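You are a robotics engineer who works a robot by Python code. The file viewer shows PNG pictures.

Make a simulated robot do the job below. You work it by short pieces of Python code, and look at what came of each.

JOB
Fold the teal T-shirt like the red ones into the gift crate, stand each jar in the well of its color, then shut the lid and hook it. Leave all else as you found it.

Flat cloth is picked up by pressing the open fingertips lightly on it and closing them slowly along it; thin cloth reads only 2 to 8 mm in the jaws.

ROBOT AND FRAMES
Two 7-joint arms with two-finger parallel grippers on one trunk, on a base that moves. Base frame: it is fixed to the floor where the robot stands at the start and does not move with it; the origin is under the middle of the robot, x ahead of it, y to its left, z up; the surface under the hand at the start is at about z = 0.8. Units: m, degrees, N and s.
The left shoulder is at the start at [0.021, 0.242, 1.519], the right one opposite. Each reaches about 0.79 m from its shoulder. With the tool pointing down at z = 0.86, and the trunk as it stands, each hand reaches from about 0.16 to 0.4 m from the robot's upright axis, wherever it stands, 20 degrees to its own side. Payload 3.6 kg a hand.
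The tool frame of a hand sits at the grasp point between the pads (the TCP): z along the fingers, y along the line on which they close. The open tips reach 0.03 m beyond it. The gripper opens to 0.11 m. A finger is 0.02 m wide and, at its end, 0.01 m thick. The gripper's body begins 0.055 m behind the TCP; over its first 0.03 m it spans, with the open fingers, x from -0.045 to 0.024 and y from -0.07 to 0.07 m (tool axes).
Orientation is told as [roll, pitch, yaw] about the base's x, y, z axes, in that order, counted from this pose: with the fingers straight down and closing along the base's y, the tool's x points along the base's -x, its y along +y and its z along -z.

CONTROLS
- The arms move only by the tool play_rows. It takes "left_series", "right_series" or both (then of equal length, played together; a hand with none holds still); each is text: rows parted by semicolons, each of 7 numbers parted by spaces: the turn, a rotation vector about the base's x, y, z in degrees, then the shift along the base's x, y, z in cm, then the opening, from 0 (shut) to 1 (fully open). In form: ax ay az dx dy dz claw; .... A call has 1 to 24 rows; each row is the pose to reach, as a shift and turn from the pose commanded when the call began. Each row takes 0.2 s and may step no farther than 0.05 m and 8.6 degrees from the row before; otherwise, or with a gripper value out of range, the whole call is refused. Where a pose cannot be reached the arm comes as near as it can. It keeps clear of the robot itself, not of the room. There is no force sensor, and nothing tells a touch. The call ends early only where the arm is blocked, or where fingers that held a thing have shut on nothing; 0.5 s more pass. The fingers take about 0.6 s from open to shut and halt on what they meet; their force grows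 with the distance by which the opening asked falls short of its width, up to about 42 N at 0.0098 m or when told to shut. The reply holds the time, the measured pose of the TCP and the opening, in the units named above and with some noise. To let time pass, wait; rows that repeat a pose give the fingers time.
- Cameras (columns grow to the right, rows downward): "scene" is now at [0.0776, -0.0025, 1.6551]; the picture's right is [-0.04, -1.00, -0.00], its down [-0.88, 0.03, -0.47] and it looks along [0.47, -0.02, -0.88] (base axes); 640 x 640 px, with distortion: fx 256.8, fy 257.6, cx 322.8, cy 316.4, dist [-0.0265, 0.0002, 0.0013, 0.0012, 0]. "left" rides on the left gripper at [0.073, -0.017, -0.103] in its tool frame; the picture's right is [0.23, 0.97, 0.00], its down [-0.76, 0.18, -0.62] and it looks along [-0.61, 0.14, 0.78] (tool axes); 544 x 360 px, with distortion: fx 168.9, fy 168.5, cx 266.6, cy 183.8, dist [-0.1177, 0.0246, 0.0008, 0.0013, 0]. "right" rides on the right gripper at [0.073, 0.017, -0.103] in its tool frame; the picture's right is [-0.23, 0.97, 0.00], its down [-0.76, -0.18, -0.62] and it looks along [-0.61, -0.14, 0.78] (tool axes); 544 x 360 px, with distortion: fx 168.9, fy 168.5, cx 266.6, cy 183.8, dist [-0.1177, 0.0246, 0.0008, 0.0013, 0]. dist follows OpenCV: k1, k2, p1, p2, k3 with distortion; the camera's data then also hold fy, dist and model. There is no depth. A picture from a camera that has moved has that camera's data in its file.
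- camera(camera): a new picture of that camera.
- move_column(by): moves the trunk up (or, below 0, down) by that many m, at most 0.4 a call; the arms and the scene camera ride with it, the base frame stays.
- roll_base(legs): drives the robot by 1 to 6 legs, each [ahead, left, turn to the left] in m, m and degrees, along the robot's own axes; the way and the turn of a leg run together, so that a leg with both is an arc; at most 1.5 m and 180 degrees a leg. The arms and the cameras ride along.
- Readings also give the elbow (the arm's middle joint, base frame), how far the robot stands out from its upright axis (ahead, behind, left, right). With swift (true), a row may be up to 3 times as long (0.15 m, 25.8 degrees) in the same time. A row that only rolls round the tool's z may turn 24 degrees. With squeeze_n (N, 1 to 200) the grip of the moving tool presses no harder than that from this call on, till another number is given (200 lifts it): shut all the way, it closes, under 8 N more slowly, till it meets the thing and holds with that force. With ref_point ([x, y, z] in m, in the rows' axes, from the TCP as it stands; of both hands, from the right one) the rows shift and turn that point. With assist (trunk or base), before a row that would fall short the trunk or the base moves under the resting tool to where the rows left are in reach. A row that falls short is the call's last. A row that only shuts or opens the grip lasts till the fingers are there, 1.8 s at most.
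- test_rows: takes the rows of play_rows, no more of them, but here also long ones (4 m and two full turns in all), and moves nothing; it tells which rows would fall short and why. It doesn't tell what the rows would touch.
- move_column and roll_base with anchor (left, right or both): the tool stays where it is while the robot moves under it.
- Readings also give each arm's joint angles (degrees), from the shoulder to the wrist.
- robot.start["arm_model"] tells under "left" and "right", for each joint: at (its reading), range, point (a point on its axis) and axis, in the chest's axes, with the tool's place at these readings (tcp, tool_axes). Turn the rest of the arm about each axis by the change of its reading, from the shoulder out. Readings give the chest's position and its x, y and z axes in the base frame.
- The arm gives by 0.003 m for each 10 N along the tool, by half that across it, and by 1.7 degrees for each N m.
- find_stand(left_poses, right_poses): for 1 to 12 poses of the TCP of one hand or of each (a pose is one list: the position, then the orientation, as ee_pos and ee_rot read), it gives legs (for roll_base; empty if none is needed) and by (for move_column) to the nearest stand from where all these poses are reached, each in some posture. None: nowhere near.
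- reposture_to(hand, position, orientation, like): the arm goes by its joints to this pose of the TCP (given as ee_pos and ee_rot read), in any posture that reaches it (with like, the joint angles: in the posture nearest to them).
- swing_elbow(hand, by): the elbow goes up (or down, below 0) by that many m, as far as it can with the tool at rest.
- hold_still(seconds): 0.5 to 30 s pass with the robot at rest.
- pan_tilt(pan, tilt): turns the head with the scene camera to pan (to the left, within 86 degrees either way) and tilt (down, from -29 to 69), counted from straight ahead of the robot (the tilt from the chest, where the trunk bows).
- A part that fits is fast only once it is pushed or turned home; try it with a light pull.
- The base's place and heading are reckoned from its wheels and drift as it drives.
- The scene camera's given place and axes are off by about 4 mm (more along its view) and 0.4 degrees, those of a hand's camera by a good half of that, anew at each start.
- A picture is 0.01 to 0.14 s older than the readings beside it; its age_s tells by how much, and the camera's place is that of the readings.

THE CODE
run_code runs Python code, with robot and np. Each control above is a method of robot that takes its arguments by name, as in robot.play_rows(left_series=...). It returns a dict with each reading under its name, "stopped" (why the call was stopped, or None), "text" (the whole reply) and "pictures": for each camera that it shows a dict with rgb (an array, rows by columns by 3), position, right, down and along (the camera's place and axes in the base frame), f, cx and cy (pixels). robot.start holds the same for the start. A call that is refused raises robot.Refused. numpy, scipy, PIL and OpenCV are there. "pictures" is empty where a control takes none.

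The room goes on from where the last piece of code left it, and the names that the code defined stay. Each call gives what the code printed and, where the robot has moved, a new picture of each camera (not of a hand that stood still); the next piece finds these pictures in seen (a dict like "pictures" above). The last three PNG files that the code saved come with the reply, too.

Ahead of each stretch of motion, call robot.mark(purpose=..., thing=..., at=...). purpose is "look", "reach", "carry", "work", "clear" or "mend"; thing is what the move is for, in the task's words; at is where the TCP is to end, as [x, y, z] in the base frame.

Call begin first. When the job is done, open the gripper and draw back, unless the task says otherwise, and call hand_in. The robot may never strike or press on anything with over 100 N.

Request:
begin()

```text
The code runs in /workdir/runs/start0.
t: 0.0
left_ee_pos: [0.3909, 0.1293, 1.0623]
left_ee_rot: [0.5, 0.2, 0.0]
left_width: 0.1101
left_joint angles: [12.3, -5.3, -15.1, 88.8, 43.3, -127.9, 61.0]
left_elbow: [0.1141, 0.2049, 1.2219]
right_ee_pos: [0.2999, -0.176, 0.9397]
right_ee_rot: [-0.2, 0.3, -0.3]
right_width: 0.1101
right_joint angles: [13.4, 26.1, -54.1, 84.6, 52.5, -87.0, 71.4]
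right_elbow: [0.1039, -0.3581, 1.24]
trunk travel left (down, up): [-0.632, 0.131]
robot x, y, heading: [0.0009, 0.0011, 0.1]
stands out: [0.45, 0.27, 0.3, 0.44]
chest position: [0.0019, -0.0001, 1.5187]
chest axes: [[1.0, 0.0, -0.0044], [0.0, 1.0, 0.0001], [0.0044, -0.0001, 1.0]]
head pan, tilt: [-2.0, 61.7]
at 0 s; pictures: scene, right, left
```

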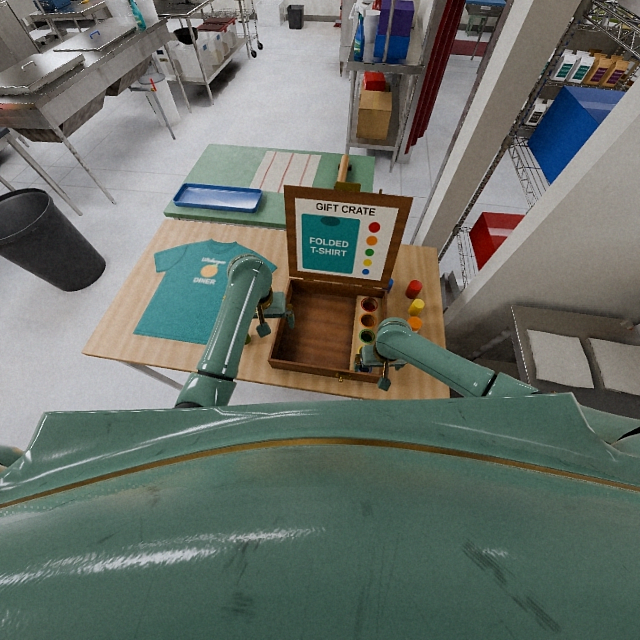

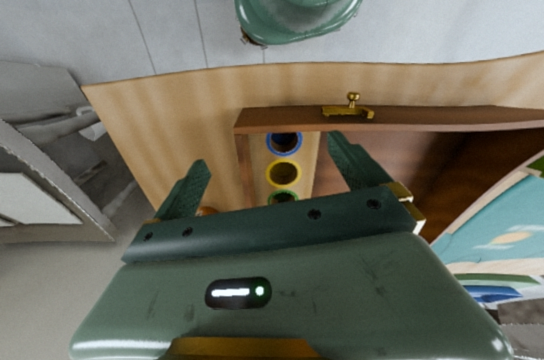

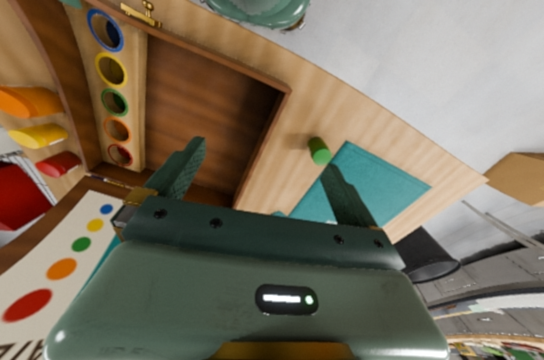

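```python
from PIL import Image
import cv2, json
print(robot.start.keys())
for k,v in robot.start.items():
    if k not in('pictures','text'): print(k, v)
P=robot.start['pictures']
for c in P: print(c,{k:v for k,v in P[c].items() if k!='rgb'})
def crop(pic,box,s,name):
    im=Image.fromarray(pic['rgb'] if isinstance(pic,dict) else pic).crop(box)
    im=im.resize((int(im.width*s),int(im.height*s)),Image.BICUBIC); im.save(name)
crop(P['scene'],(70,130,470,420),3.5,'a.png')
crop(P['scene'],(320,0,640,420),3,'b.png')
```

```text
dict_keys(['stopped', 'text', 't', 'left_ee_pos', 'left_ee_rot', 'left_width', 'left_joint angles', 'left_elbow', 'right_ee_pos', 'right_ee_rot', 'right_width', 'right_joint angles', 'right_elbow', 'trunk travel left (down, up)', 'robot x, y, heading', 'stands out', 'chest position', 'chest axes', 'head pan, tilt', 'pictures', 'arm_model'])
stopped None
t 0.0
left_ee_pos [0.3909, 0.1293, 1.0623]
left_ee_rot [0.5, 0.2, 0.0]
left_width 0.1101
left_joint angles [12.3, -5.3, -15.1, 88.8, 43.3, -127.9, 61.0]
left_elbow [0.1141, 0.2049, 1.2219]
right_ee_pos [0.2999, -0.176, 0.9397]
right_ee_rot [-0.2, 0.3, -0.3]
right_width 0.1101
right_joint angles [13.4, 26.1, -54.1, 84.6, 52.5, -87.0, 71.4]
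right_elbow [0.1039, -0.3581, 1.24]
trunk travel left (down, up) [-0.632, 0.131]
robot x, y, heading [0.0009, 0.0011, 0.1]
stands out [0.45, 0.27, 0.3, 0.44]
chest position [0.0019, -0.0001, 1.5187]
chest axes [[1.0, 0.0, -0.0044], [0.0, 1.0, 0.0001], [0.0044, -0.0001, 1.0]]
head pan, tilt [-2.0, 61.7]
arm_model {'left': {'at': [12.32, -5.33, -15.06, 88.84, 43.25, -127.95, 61.02], 'range': [[-66.0, 170.0], [-23.0, 147.0], [-147.0, 147.0], [2.0, 144.0], [-164.0, 164.0], [-164.0, 164.0], [-172.0, 172.0]], 'point': [[0.0196, 0.1738, 0.0002], [0.0196, 0.2418, 0.0002], [0.0395, 0.2331, -0.0908], [0.1133, 0.2052, -0.2965], [0.2058, 0.1787, -0.3057], [0.3903, 0.1277, -0.2645], [0.3904, 0.1282, -0.3195]], 'axis': [[0.0, -1.0, 0.0001], [0.9769, 0.0, 0.2136], [-0.2127, 0.093, 0.9727], [-0.273, -0.9615, 0.0322], [-0.9423, 0.2605, -0.2102], [-0.7584, -0.424, 0.495], [-0.0018, -0.0091, 1.0]], 'slides': [False, False, False, False, False, False, False], 'tcp': [0.3907, 0.1294, -0.4545], 'tool_axes': [[-1.0, 0.0001, -0.0018], [0.0001, 1.0, 0.0091], [0.0018, 0.0091, -1.0]]}, 'right': {'at': [13.36, 26.06, -54.14, 84.63, 52.5, -86.99, 71.37], 'range': [[-66.0, 170.0], [-23.0, 147.0], [-147.0, 147.0], [2.0, 144.0], [-164.0, 164.0], [-164.0, 164.0], [-172.0, 172.0]], 'point': [[0.0196, -0.1736, 0.0003], [0.0196, -0.2416, 0.0003], [0.039, -0.2827, -0.0815], [0.1034, -0.3574, -0.2786], [0.1693, -0.3092, -0.3303], [0.3003, -0.1753, -0.3874], [0.3003, -0.1754, -0.4424]], 'axis': [[0.0, -1.0, 0.0001], [-0.9729, 0.0, -0.2313], [0.2078, -0.4393, -0.874], [0.729, -0.5262, 0.4378], [0.6688, 0.6837, -0.2918], [0.8189, -0.2827, -0.4994], [-0.0002, -0.0032, -1.0]], 'slides': [False, False, False, False, False, False, False], 'tcp': [0.3003, -0.1759, -0.5774], 'tool_axes': [[-1.0, 0.0055, 0.0001], [0.0055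, 1.0, -0.0032], [-0.0002, -0.0032, -1.0]]}}
scene {'position': array([ 0.0776, -0.0025,  1.6551]), 'right': array([-3.580e-02, -9.994e-01, -1.000e-04]), 'down': array([-0.8798,  0.0315, -0.4742]), 'along': array([ 0.4739, -0.0169, -0.8804]), 'f': 256.8, 'cx': 322.8, 'cy': 316.4, 'fy': 257.6, 'dist': array([-0.0265,  0.0002,  0.0013,  0.0012,  0.    ]), 'model': 'radial', 'age_s': 0.106}
right {'position': array([ 0.2278, -0.1587,  1.0426]), 'right': array([ 0.2322,  0.9727, -0.0045]), 'down': array([ 0.7646, -0.1797,  0.619 ]), 'along': array([ 0.6013, -0.1472, -0.7854]), 'f': 168.9, 'cx': 266.6, 'cy': 183.8, 'fy': 168.5, 'dist': array([-0.1177,  0.0246,  0.0008,  0.0013,  0.    ]), 'model': 'radial', 'age_s': 0.102}
left {'position': array([0.3188, 0.1105, 1.1652]), 'right': array([-0.2275,  0.9737,  0.0096]), 'down': array([0.7642, 0.1724, 0.6214]), 'along': array([ 0.6035,  0.1488, -0.7834]), 'f': 168.9, 'cx': 266.6, 'cy': 183.8, 'fy': 168.5, 'dist': array([-0.1177,  0.0246,  0.0008,  0.0013,  0.    ]), 'model': 'radial', 'age_s': 0.11}
at 0 s; pictures: a.png, b.png
```

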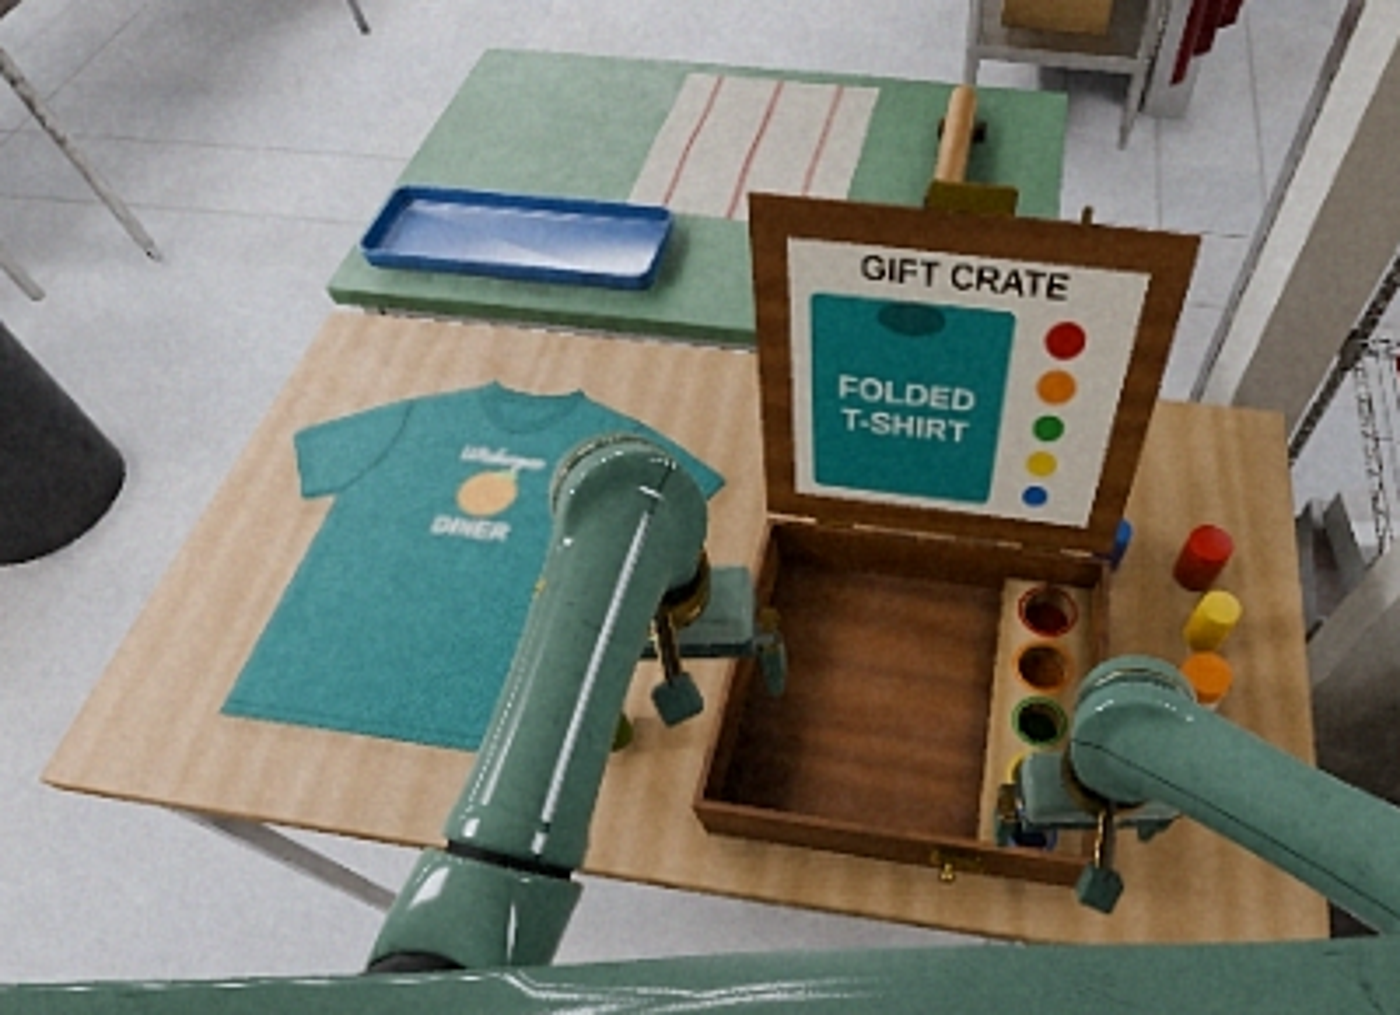

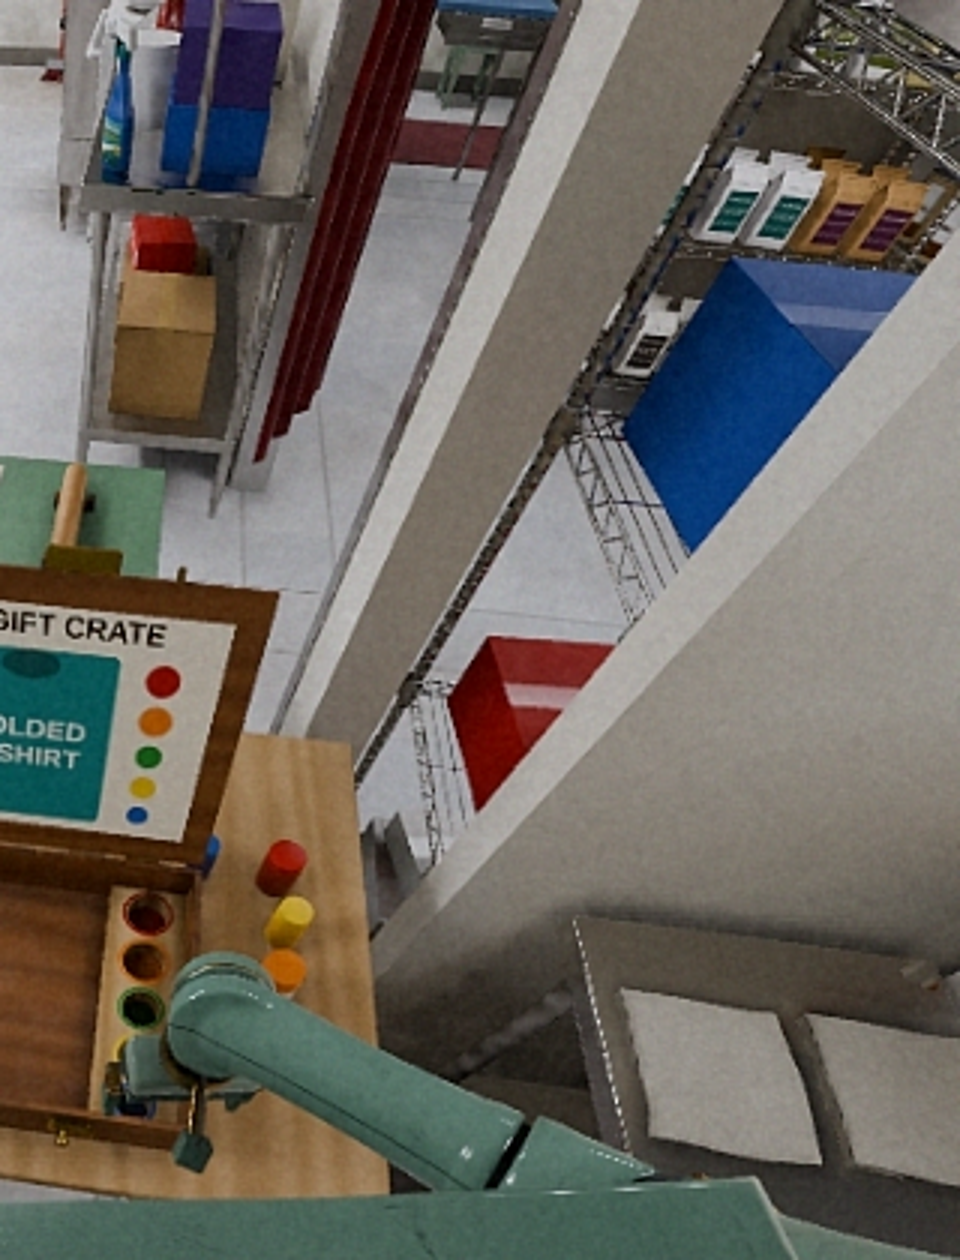

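```python
def ray(pic,u,v):
    K=np.array([[pic['f'],0,pic['cx']],[0,pic.get('fy',pic['f']),pic['cy']],[0,0,1]])
    p=cv2.undistortPointsIter(np.array([[[u,v]]],float),K,np.array(pic['dist'],float),None,None,(cv2.TERM_CRITERIA_COUNT|cv2.TERM_CRITERIA_EPS,100,1e-9))[0,0]
    d=np.array(pic['right'])*p[0]+np.array(pic['down'])*p[1]+np.array(pic['along'])
    return np.array(pic['position']),d/np.linalg.norm(d)
def onz(pic,u,v,z=0.8):
    o,d=ray(pic,u,v); return o+d*(z-o[2])/d[2]
def proj(pic,p):
    p=np.atleast_2d(np.array(p,float))-pic['position']
    c=np.stack([p@pic['right'],p@pic['down'],p@pic['along']],1)
    K=np.array([[pic['f'],0,pic['cx']],[0,pic.get('fy',pic['f']),pic['cy']],[0,0,1]])
    uv,_=cv2.projectPoints(c.reshape(-1,1,3),np.zeros(3),np.zeros(3),K,np.array(pic['dist'],float))
    return uv.reshape(-1,2)
def tri(obs):
    A=np.zeros((3,3));b=np.zeros(3);R=[]
    for pic,u,v in obs:
        o,d=ray(pic,u,v);M=np.eye(3)-np.outer(d,d);A+=M;b+=M@o;R.append((o,M))
    p=np.linalg.solve(A,b)
    return p,[float(np.linalg.norm(M@(p-o))) for o,M in R]
np.set_printoptions(precision=4,suppress=True)
S0=P['scene'];L0=P['left'];R0=P['right']
def a2(x,y): return (70+x/3.5-0.5,130+y/3.5-0.5)
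for n,(x,y) in dict(tabNL=(42,780),tabFL=(335,312),tabFR=(1285,410),tabNR=(1330,950),hemL=(221,713),pitL=(332,495),slvLlo=(303,498),slvLhi=(294,434),shL=(412,398),neckL=(496,381),neckR=(581,389),slvRhi=(725,483),hemmid=(470,750),crateNLbot=(708,831),green=(620,738),red=(1195,575),yel=(1205,640)).items():
    print(n,onz(S0,*a2(x,y)))
crop(L0,(0,0,544,360),2.5,'a.png');crop(R0,(0,0,544,360),2.5,'b.png')
```

```text
tabNL [0.4235 0.8582 0.8   ]
tabFL [1.1038 0.7279 0.8   ]
tabFR [ 0.8725 -0.5391  0.8   ]
tabNR [ 0.2142 -0.4171  0.8   ]
hemL [0.4934 0.6904 0.8   ]
pitL [0.781  0.6457 0.8   ]
slvLlo [0.7781 0.6806 0.8   ]
slvLhi [0.8815 0.7213 0.8   ]
shL [0.9357 0.582  0.8   ]
neckL [0.9605 0.477  0.8   ]
neckR [0.941  0.3629 0.8   ]
slvRhi [0.7788 0.1678 0.8   ]
hemmid [0.442  0.4137 0.8   ]
crateNLbot [0.3483 0.1629 0.8   ]
green [0.45   0.2597 0.8   ]
red [ 0.6274 -0.3731  0.8   ]
yel [ 0.5431 -0.3672  0.8   ]
at 0 s; pictures: a.png, b.png
```

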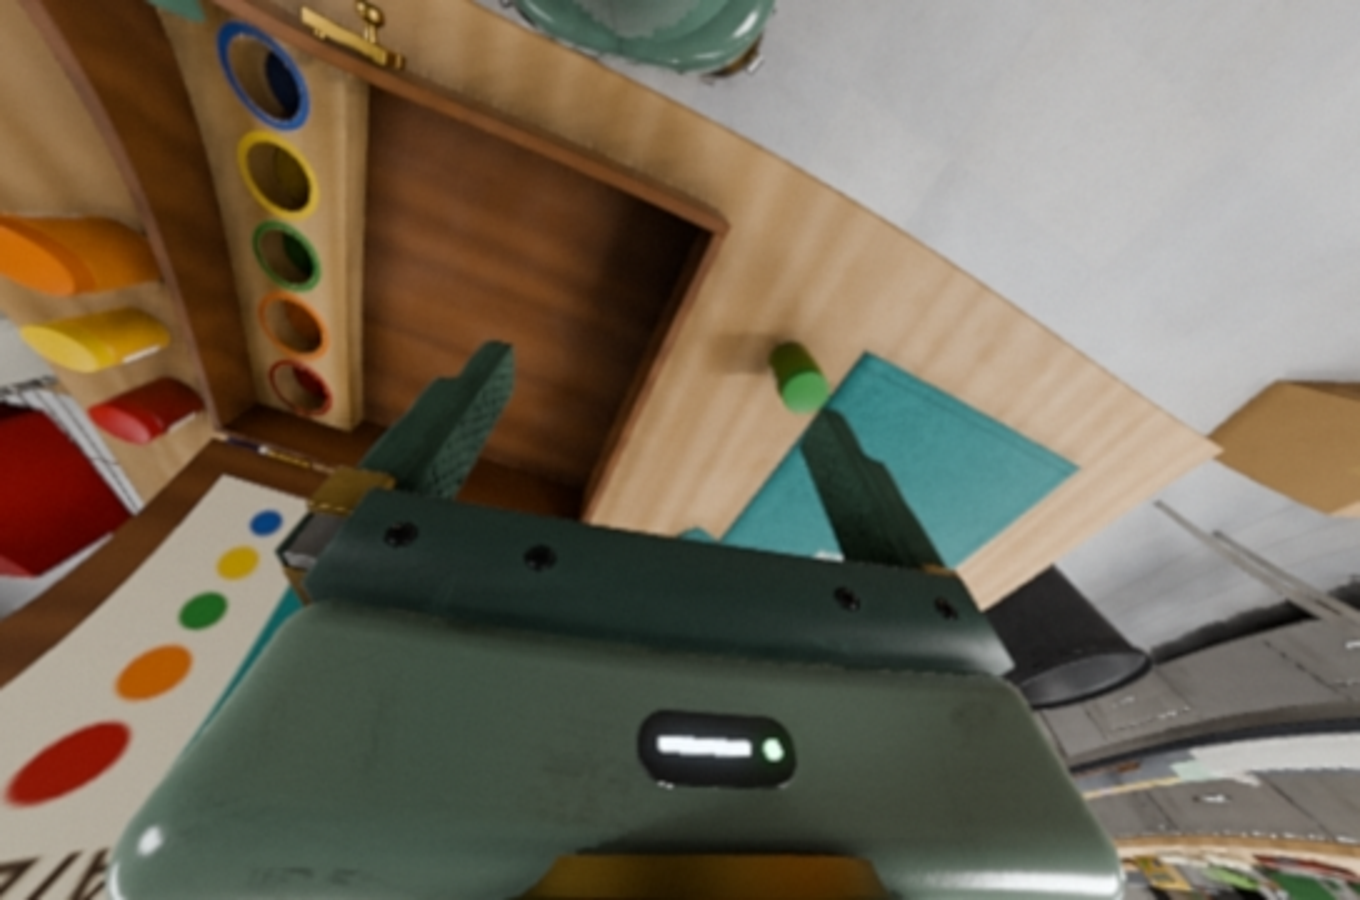

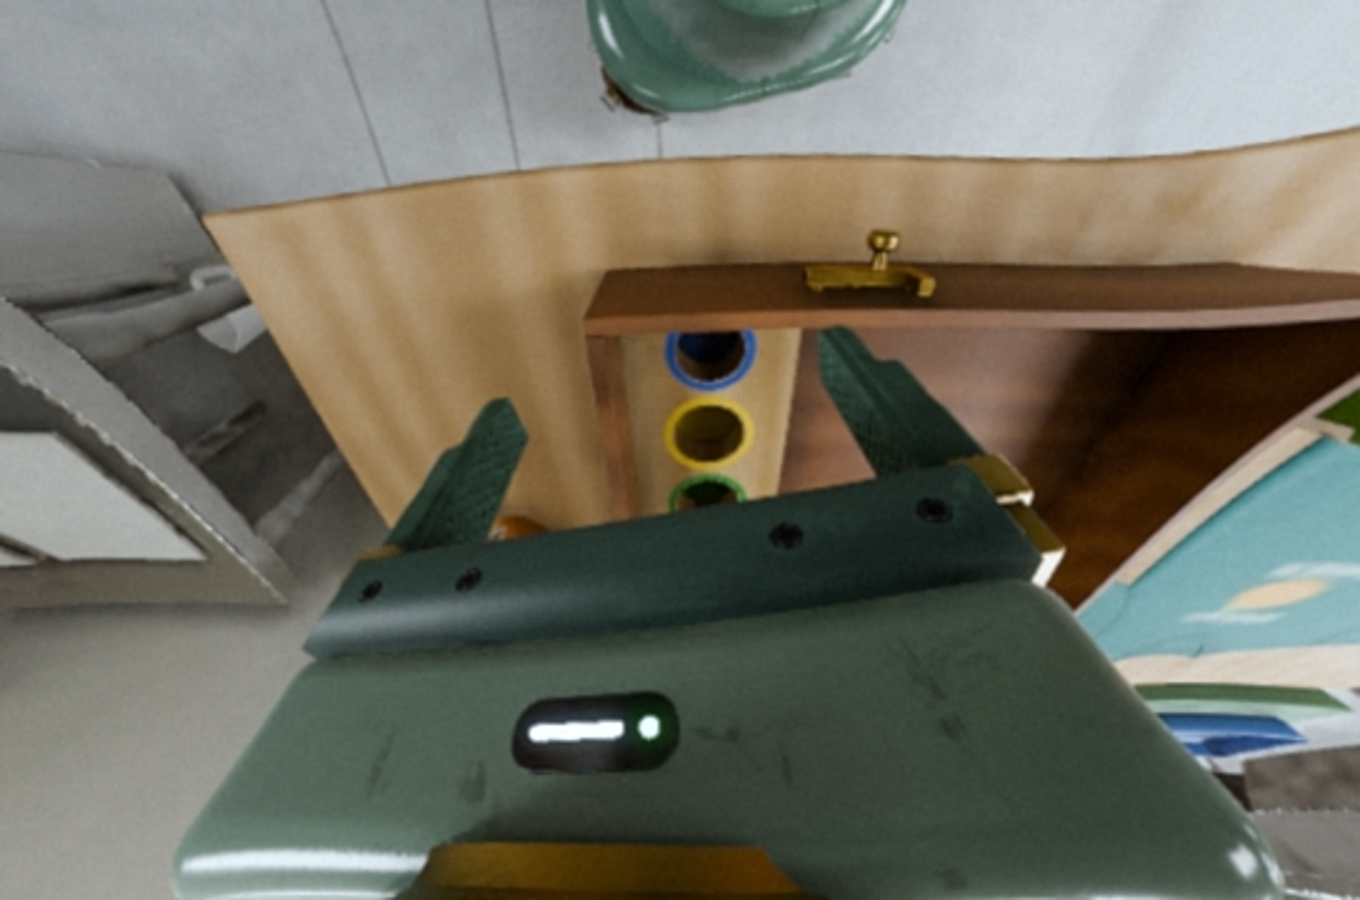

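```python
robot.mark(purpose="look",thing="red T-shirts",at=[0.39,0.13,1.06])
r=robot.pan_tilt(pan=55,tilt=35)
print(r['text'])
SA=r['pictures'].get('scene') or robot.camera(camera='scene')['pictures']['scene']
crop(SA,(0,0,640,640),2,'a.png')
```

```text
t: 1.7
left_ee_pos: [0.3909, 0.1293, 1.0623]
left_ee_rot: [0.5, 0.2, 0.0]
left_width: 0.1101
left_joint angles: [12.3, -5.3, -15.1, 88.8, 43.3, -127.9, 61.0]
left_elbow: [0.1141, 0.2049, 1.2219]
right_ee_pos: [0.2999, -0.176, 0.9397]
right_ee_rot: [-0.2, 0.3, -0.3]
right_width: 0.1101
right_joint angles: [13.4, 26.1, -54.1, 84.6, 52.5, -87.0, 71.4]
right_elbow: [0.1039, -0.3581, 1.24]
trunk travel left (down, up): [-0.632, 0.131]
robot x, y, heading: [0.0009, 0.0011, 0.1]
stands out: [0.45, 0.27, 0.3, 0.44]
chest position: [0.0019, -0.0001, 1.5187]
chest axes: [[1.0, 0.0, -0.0044], [0.0, 1.0, 0.0001], [0.0044, -0.0001, 1.0]]
head pan, tilt: [54.9, 35.1]
at 2 s; pictures: scene, a.png
```

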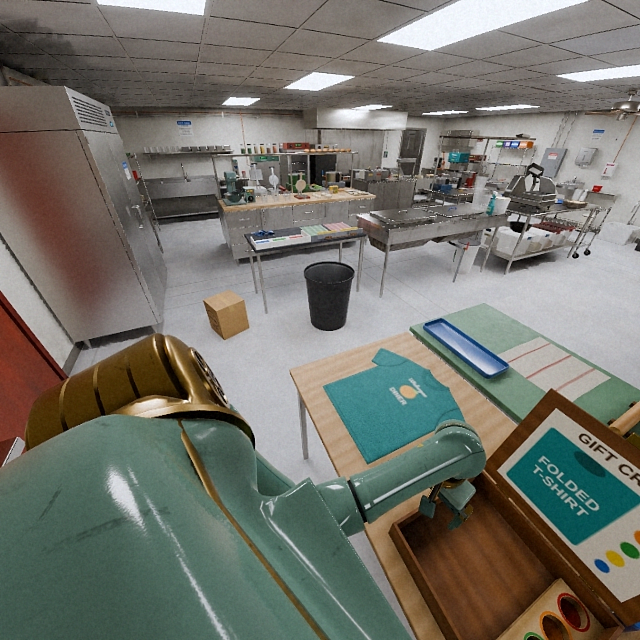

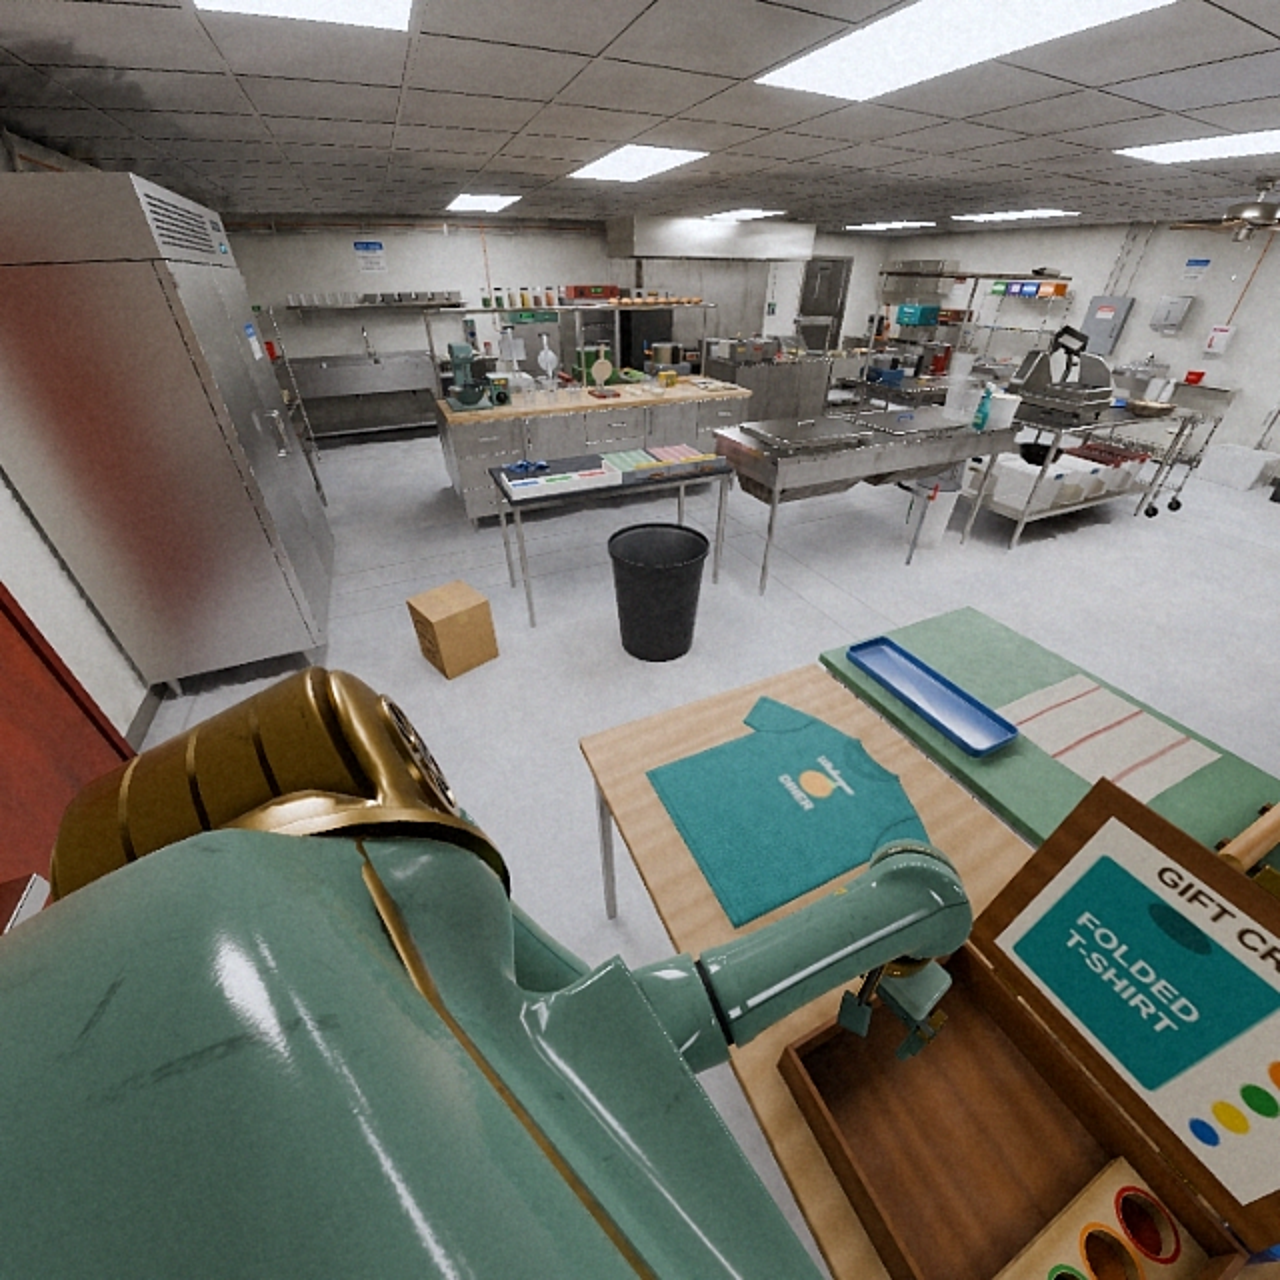

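```python
for n,(x,y) in dict(hemL=(646,772),hemR=(736,928),slvLhi=(762,696),slvLlo=(744,723),pitL=(759,731),neckL=(859,738),neckR=(899,774),tabNL=(580,741),tabFL=(815,662),crateNLtop=(778,1058),lidTL=(1103,778)).items():
    print(n,onz(SA,x/2-0.5,y/2-0.5))
crop(SA,(280,310,560,520),5,'a.png')
print(robot.find_stand(left_poses=[[0.5,0.69,0.83,0,0,0],[0.88,0.7,0.83,0,0,0]],right_poses=[[0.44,0.33,0.83,0,0,0],[0.78,0.2,0.83,0,0,0]]))
print(robot.find_stand(left_poses=[[0.5,0.69,0.83,0,0,0],[0.88,0.7,0.83,0,-30,0],[0.93,0.5,0.83,0,-30,0]],right_poses=[[0.44,0.33,0.83,0,0,0],[0.78,0.2,0.83,0,-30,0],[0.93,0.33,0.83,0,-30,0]]))
```

```text
hemL [0.4902 0.6839 0.8   ]
hemR [0.4245 0.3279 0.8   ]
slvLhi [0.8763 0.7136 0.8   ]
slvLlo [0.7703 0.6696 0.8   ]
pitL [0.781  0.6296 0.8   ]
neckL [0.9573 0.4775 0.8   ]
neckR [0.9389 0.3602 0.8   ]
tabNL [0.4162 0.8466 0.8   ]
tabFL [1.1006 0.7285 0.8   ]
crateNLtop [0.3508 0.1629 0.8   ]
lidTL [1.2972 0.0899 0.8   ]
{'stopped': None, 'text': 'legs: None\nby: None', 'legs': None, 'by': None, 'pictures': {}}
{'stopped': None, 'text': 'legs: None\nby: None', 'legs': None, 'by': None, 'pictures': {}}
at 2 s; pictures: scene, a.png
```

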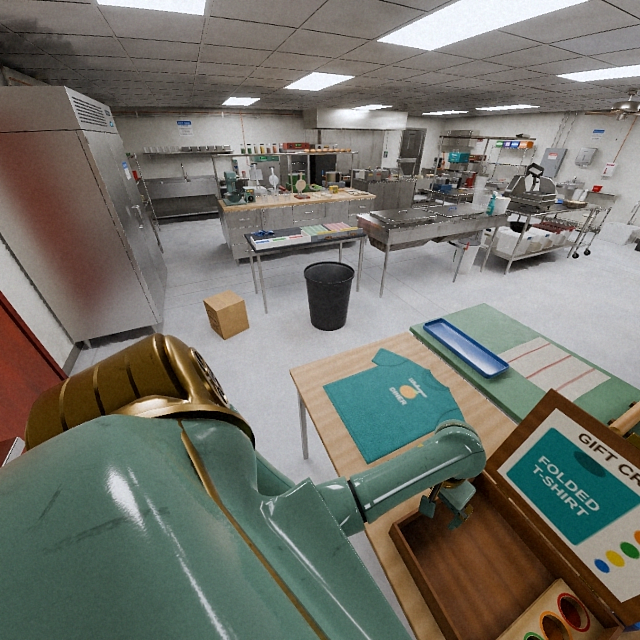

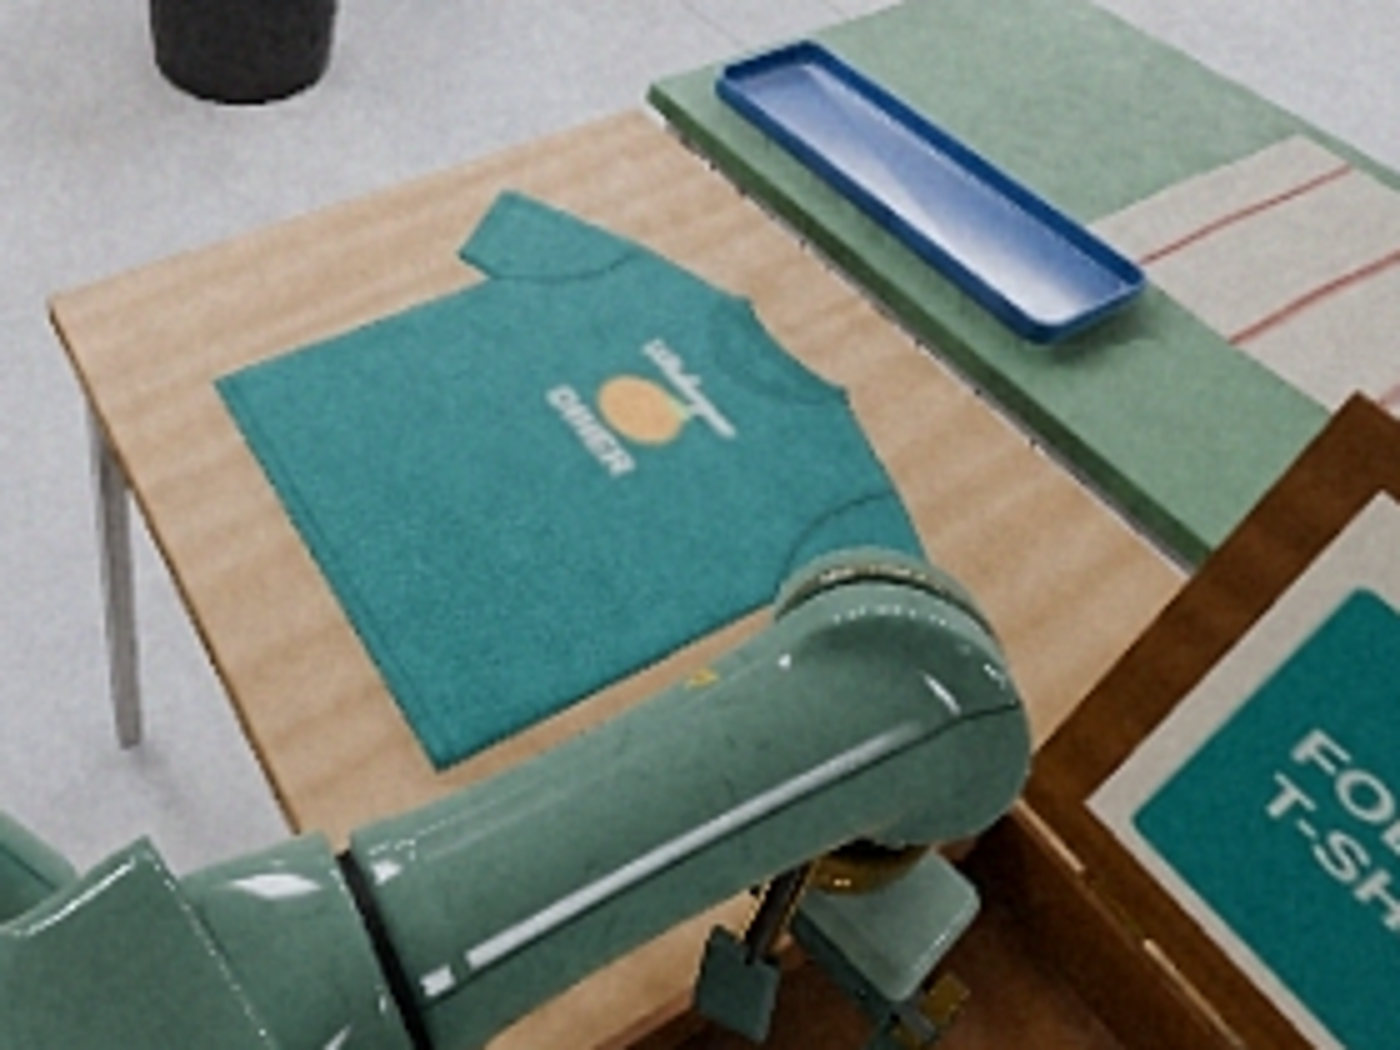

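```python
print('crate NL top',tri([(SA,778/2-.5,1058/2-.5),(L0,725/2.5-.5,222/2.5-.5),(S0,*a2(697,806))]))
print('crate NR top',tri([(R0,585/2.5-.5,320/2.5-.5),(S0,*a2(1103,862))]))
print('green top',onz(L0,804/2.5,393/2.5,0.87),onz(L0,790/2.5,357/2.5,0.8))
print('base front',onz(R0,700/2.5,112/2.5,0.1),onz(R0,700/2.5,112/2.5,0.25), onz(R0,625/2.5,105/2.5,0.05))
print('base front tri',tri([(R0,625/2.5,100/2.5),(L0,510/2.5,5/2.5)]))
for x in (0.45,0.5,0.55,0.6,0.65,0.7,0.8):
    for p in (0,-30):
        r=robot.find_stand(left_poses=[[x,0.2,0.83,0,p,0]])
        print(x,p,r['legs'],r['by'])
```

```text
crate NL top (array([0.3499, 0.1624, 0.8416]), [0.012352745174330047, 0.0026398928073102456, 0.009986324176804305])
crate NR top (array([ 0.2877, -0.2095,  0.8505]), [0.0045110957839162415, 0.004511095783916215])
green top [0.4549 0.2591 0.87  ] [0.4543 0.2651 0.8   ]
base front [ 0.1817 -0.0905  0.1   ] [ 0.1891 -0.1014  0.25  ] [ 0.1344 -0.2228  0.05  ]
base front tri (array([ 0.1392, -0.2194,  0.0975]), [0.00798415112938154, 0.007984151129381504])
0.45 0 [] -0.3
0.45 -30 [] -0.2
0.5 0 [] -0.3
0.5 -30 [] -0.3
0.55 0 [] -0.4
0.55 -30 [] -0.3
0.6 0 [] -0.5
0.6 -30 [] -0.4
0.65 0 [] -0.6
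0.65 -30 [] -0.4
0.7 0 [[0.075, 0.0, 0.0], [0.0, 0.0, -15.0]] -0.4
0.7 -30 [] -0.5
0.8 0 [[0.15, 0.0, 0.0], [0.0, 0.0, -60.0]] -0.3
0.8 -30 [[0.15, 0.0, 0.0], [0.0, 0.0, -15.0]] -0.3
at 2 s; pictures: scene
```

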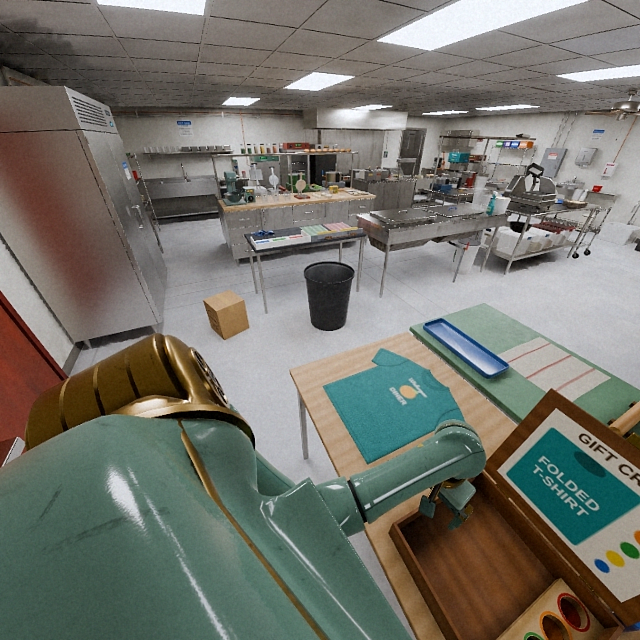

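```python
robot.mark(purpose="reach",thing="teal T-shirt",at=[0.49,0.63,1.06])
r=robot.roll_base(legs=[[0.05,0.57,-10]])
print(r['text'])
r=robot.pan_tilt(pan=-10,tilt=52)
print(r['text'])
SB=r['pictures'].get('scene') or robot.camera(camera='scene')['pictures']['scene']
crop(SB,(120,140,600,480),3,'a.png')
```

```text
t: 6.5
left_ee_pos: [0.5044, 0.6234, 1.0623]
left_ee_rot: [0.6, 0.2, -10.4]
left_width: 0.1101
left_joint angles: [13.7, -1.1, -19.8, 88.9, 48.8, -128.0, 65.9]
left_elbow: [0.2559, 0.7679, 1.222]
right_ee_pos: [0.3598, 0.3399, 0.9394]
right_ee_rot: [-0.1, 0.3, -10.8]
right_width: 0.1101
right_joint angles: [13.4, 26.1, -54.1, 84.7, 52.6, -87.1, 71.4]
right_elbow: [0.1339, 0.1971, 1.239]
trunk travel left (down, up): [-0.632, 0.131]
robot x, y, heading: [0.0985, 0.5691, -10.3]
stands out: [0.45, 0.28, 0.3, 0.44]
chest position: [0.0983, 0.5666, 1.5185]
chest axes: [[0.9834, -0.1813, -0.0043], [0.1813, 0.9834, 0.0007], [0.0041, -0.0015, 1.0]]
head pan, tilt: [55.0, 35.1]
t: 8.3
left_ee_pos: [0.5047, 0.6241, 1.0621]
left_ee_rot: [0.5, 0.2, -10.4]
left_width: 0.1101
left_joint angles: [13.7, -1.1, -19.8, 88.8, 48.8, -128.0, 65.9]
left_elbow: [0.2559, 0.7679, 1.222]
right_ee_pos: [0.3602, 0.3405, 0.9397]
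right_ee_rot: [-0.2, 0.3, -10.8]
right_width: 0.1101
right_joint angles: [13.4, 26.1, -54.1, 84.7, 52.6, -87.1, 71.4]
right_elbow: [0.1339, 0.1971, 1.239]
trunk travel left (down, up): [-0.632, 0.131]
robot x, y, heading: [0.0985, 0.5692, -10.3]
stands out: [0.45, 0.28, 0.3, 0.44]
chest position: [0.0987, 0.5676, 1.5182]
chest axes: [[0.9834, -0.1812, -0.0044], [0.1813, 0.9834, 0.0], [0.0043, -0.0008, 1.0]]
head pan, tilt: [-10.0, 52.1]
at 8 s; pictures: scene, right, left, a.png
```

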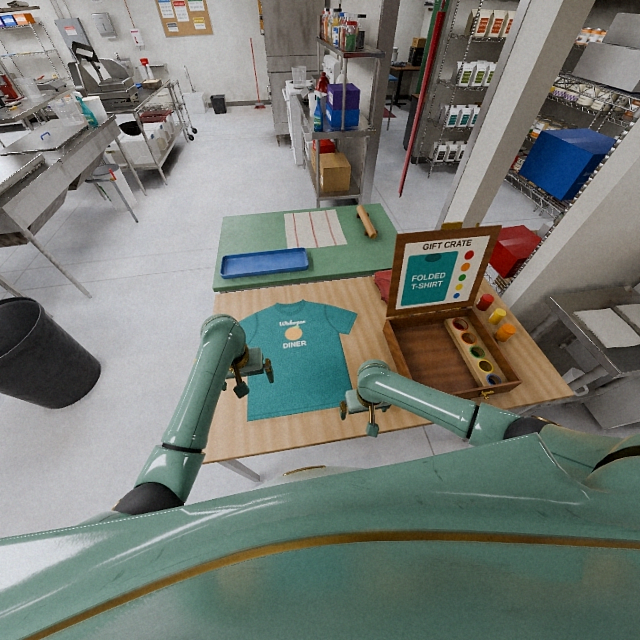

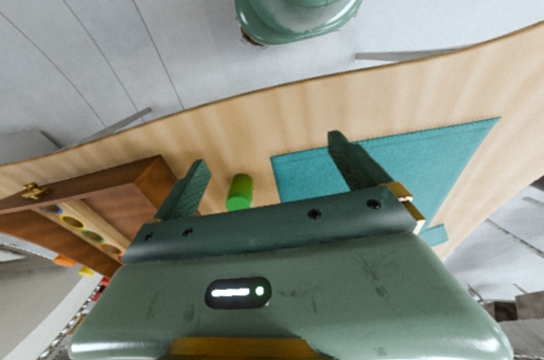

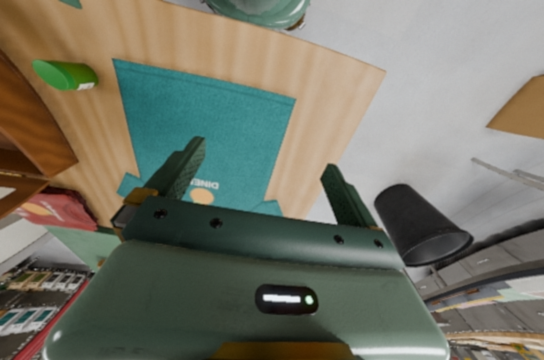

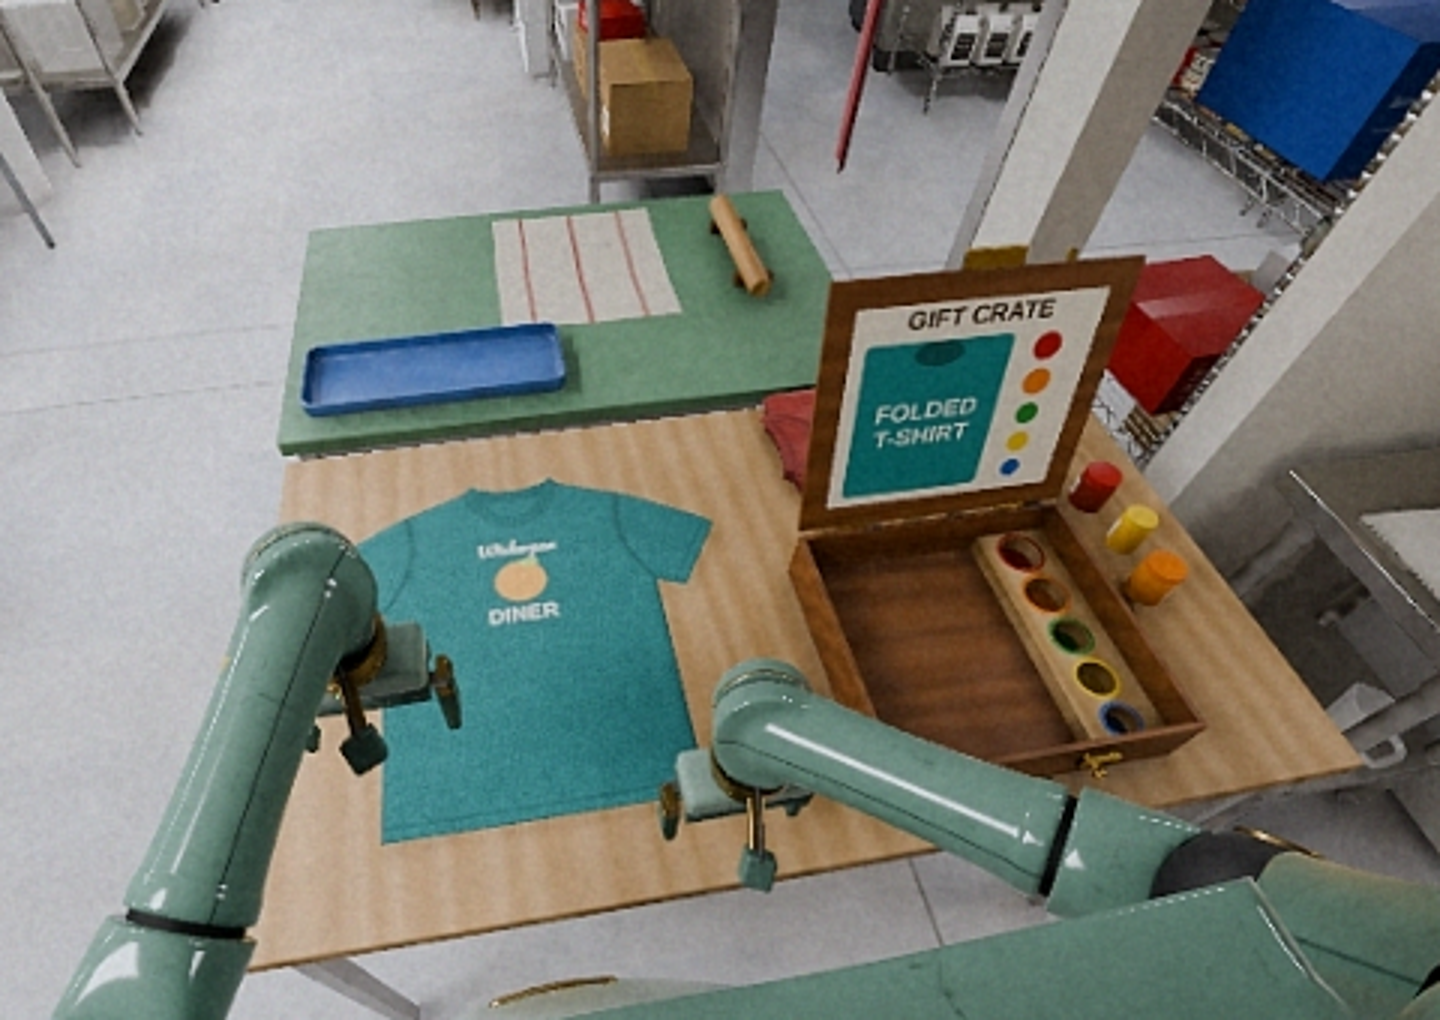

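```python
LB=seen['left'];RB=seen['right']
crop(LB,(0,165,130,255),10,'a.png')
crop(SB,(355,250,415,320),12,'b.png')
```

```text
at 8 s; pictures: a.png, b.png
```

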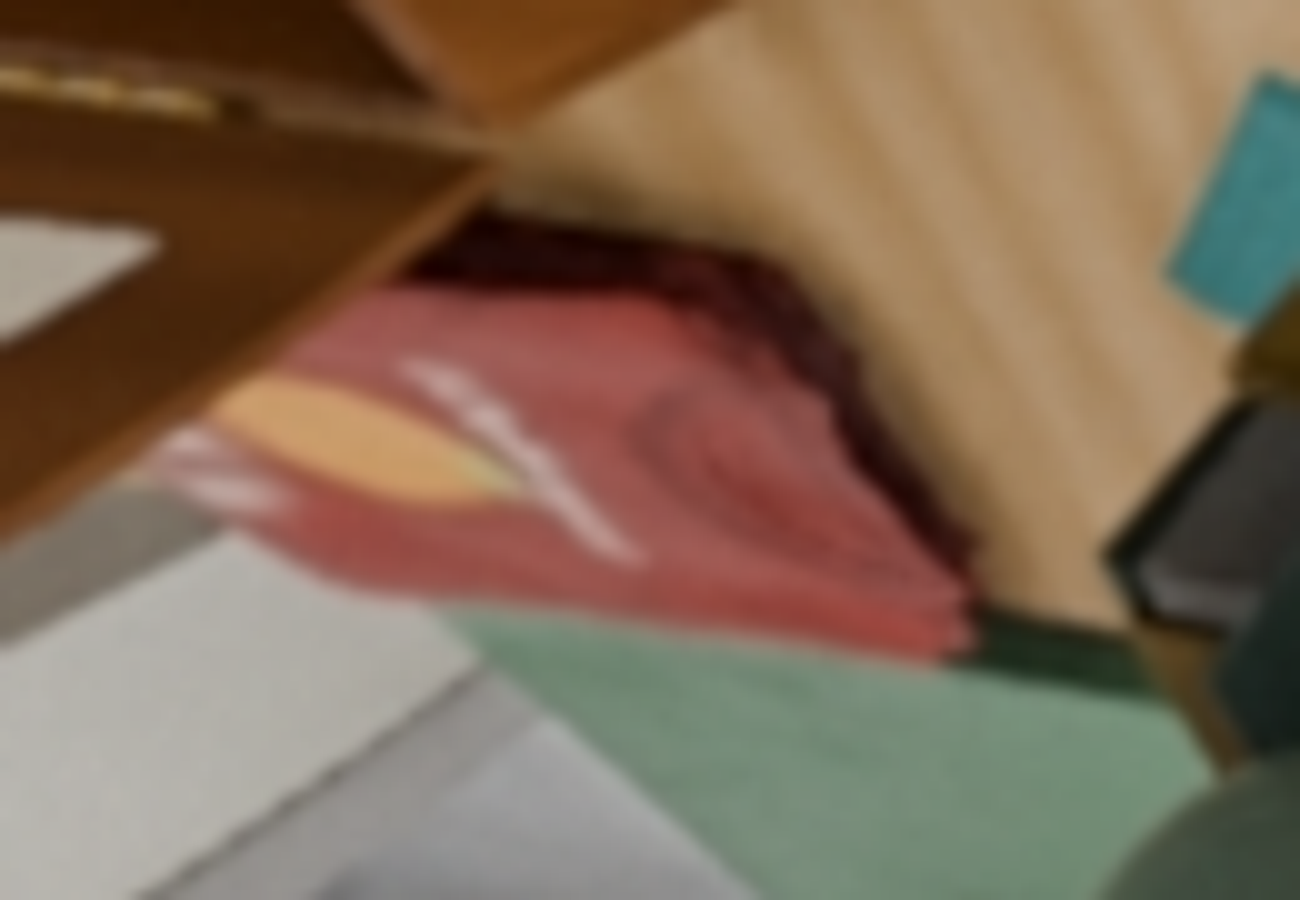

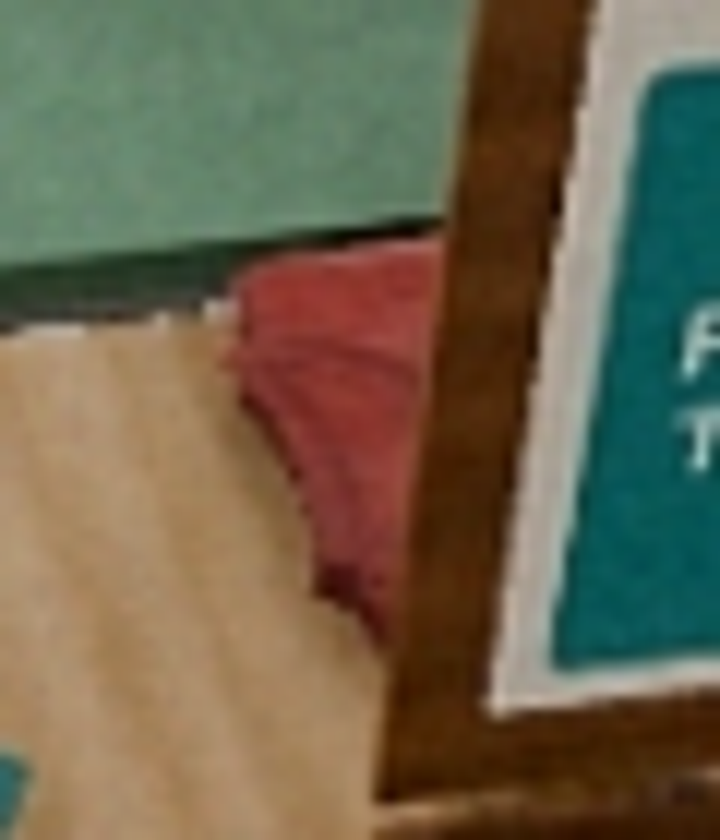

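```python
from PIL import ImageDraw
TH=np.radians(-10.0)
EA=np.array([np.cos(TH),np.sin(TH),0]);EB=np.array([-np.sin(TH),np.cos(TH),0]);EZ=np.array([0,0,1.])
def T(a,b,z=0.8): return EA*a+EB*b+EZ*z
def AB(p): p=np.array(p); return np.array([p@EA,p@EB,p[2]])
def rect(pic,a0,a1,b0,b1,z=0.8,res=0.001,name=None,grid=0.05):
    aa=np.arange(a1,a0,-res);bb=np.arange(b1,b0,-res)
    A,B=np.meshgrid(aa,bb,indexing='ij')
    pts=A.reshape(-1,1)*EA+B.reshape(-1,1)*EB+EZ*z
    p=pts-pic['position'];X=p@pic['right'];Y=p@pic['down'];Z=p@pic['along']
    x=X/Z;y=Y/Z;r2=x*x+y*y;k1,k2,p1,p2,k3=pic['dist']
    f=1+k1*r2+k2*r2**2
    u=pic['f']*(x*f+2*p1*x*y+p2*(r2+2*x*x))+pic['cx'];v=pic['fy']*(y*f+p1*(r2+2*y*y)+2*p2*x*y)+pic['cy']
    u[Z<0.01]=-10
    im=cv2.remap(np.ascontiguousarray(pic['rgb']),u.reshape(A.shape).astype(np.float32),v.reshape(A.shape).astype(np.float32),cv2.INTER_CUBIC)
    im=Image.fromarray(im)
    if grid:
        d=ImageDraw.Draw(im,'RGBA')
        for a in np.arange(np.ceil(a0/grid)*grid,a1,grid):
            yy=(a1-a)/res;d.line([(0,yy),(im.width,yy)],fill=(255,255,255,70));d.text((2,yy),'%.2f'%a,fill=(255,255,0,255))
        for b in np.arange(np.ceil(b0/grid)*grid,b1,grid):
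            xx=(b1-b)/res;d.line([(xx,0),(xx,im.height)],fill=(255,255,255,70));d.text((xx+2,2),'%.2f'%b,fill=(255,255,0,255))
    if name: im.save(name)
    return im
rect(SB,0.2,1.05,-0.45,1.0,name='a.png')
rect(LB,0.6,1.05,-0.2,0.35,z=0.84,res=0.0006,name='b.png')
rect(S0,0.2,1.05,-0.45,1.0,name='c.png')
```

```text
at 8 s; pictures: a.png, b.png, c.png
```

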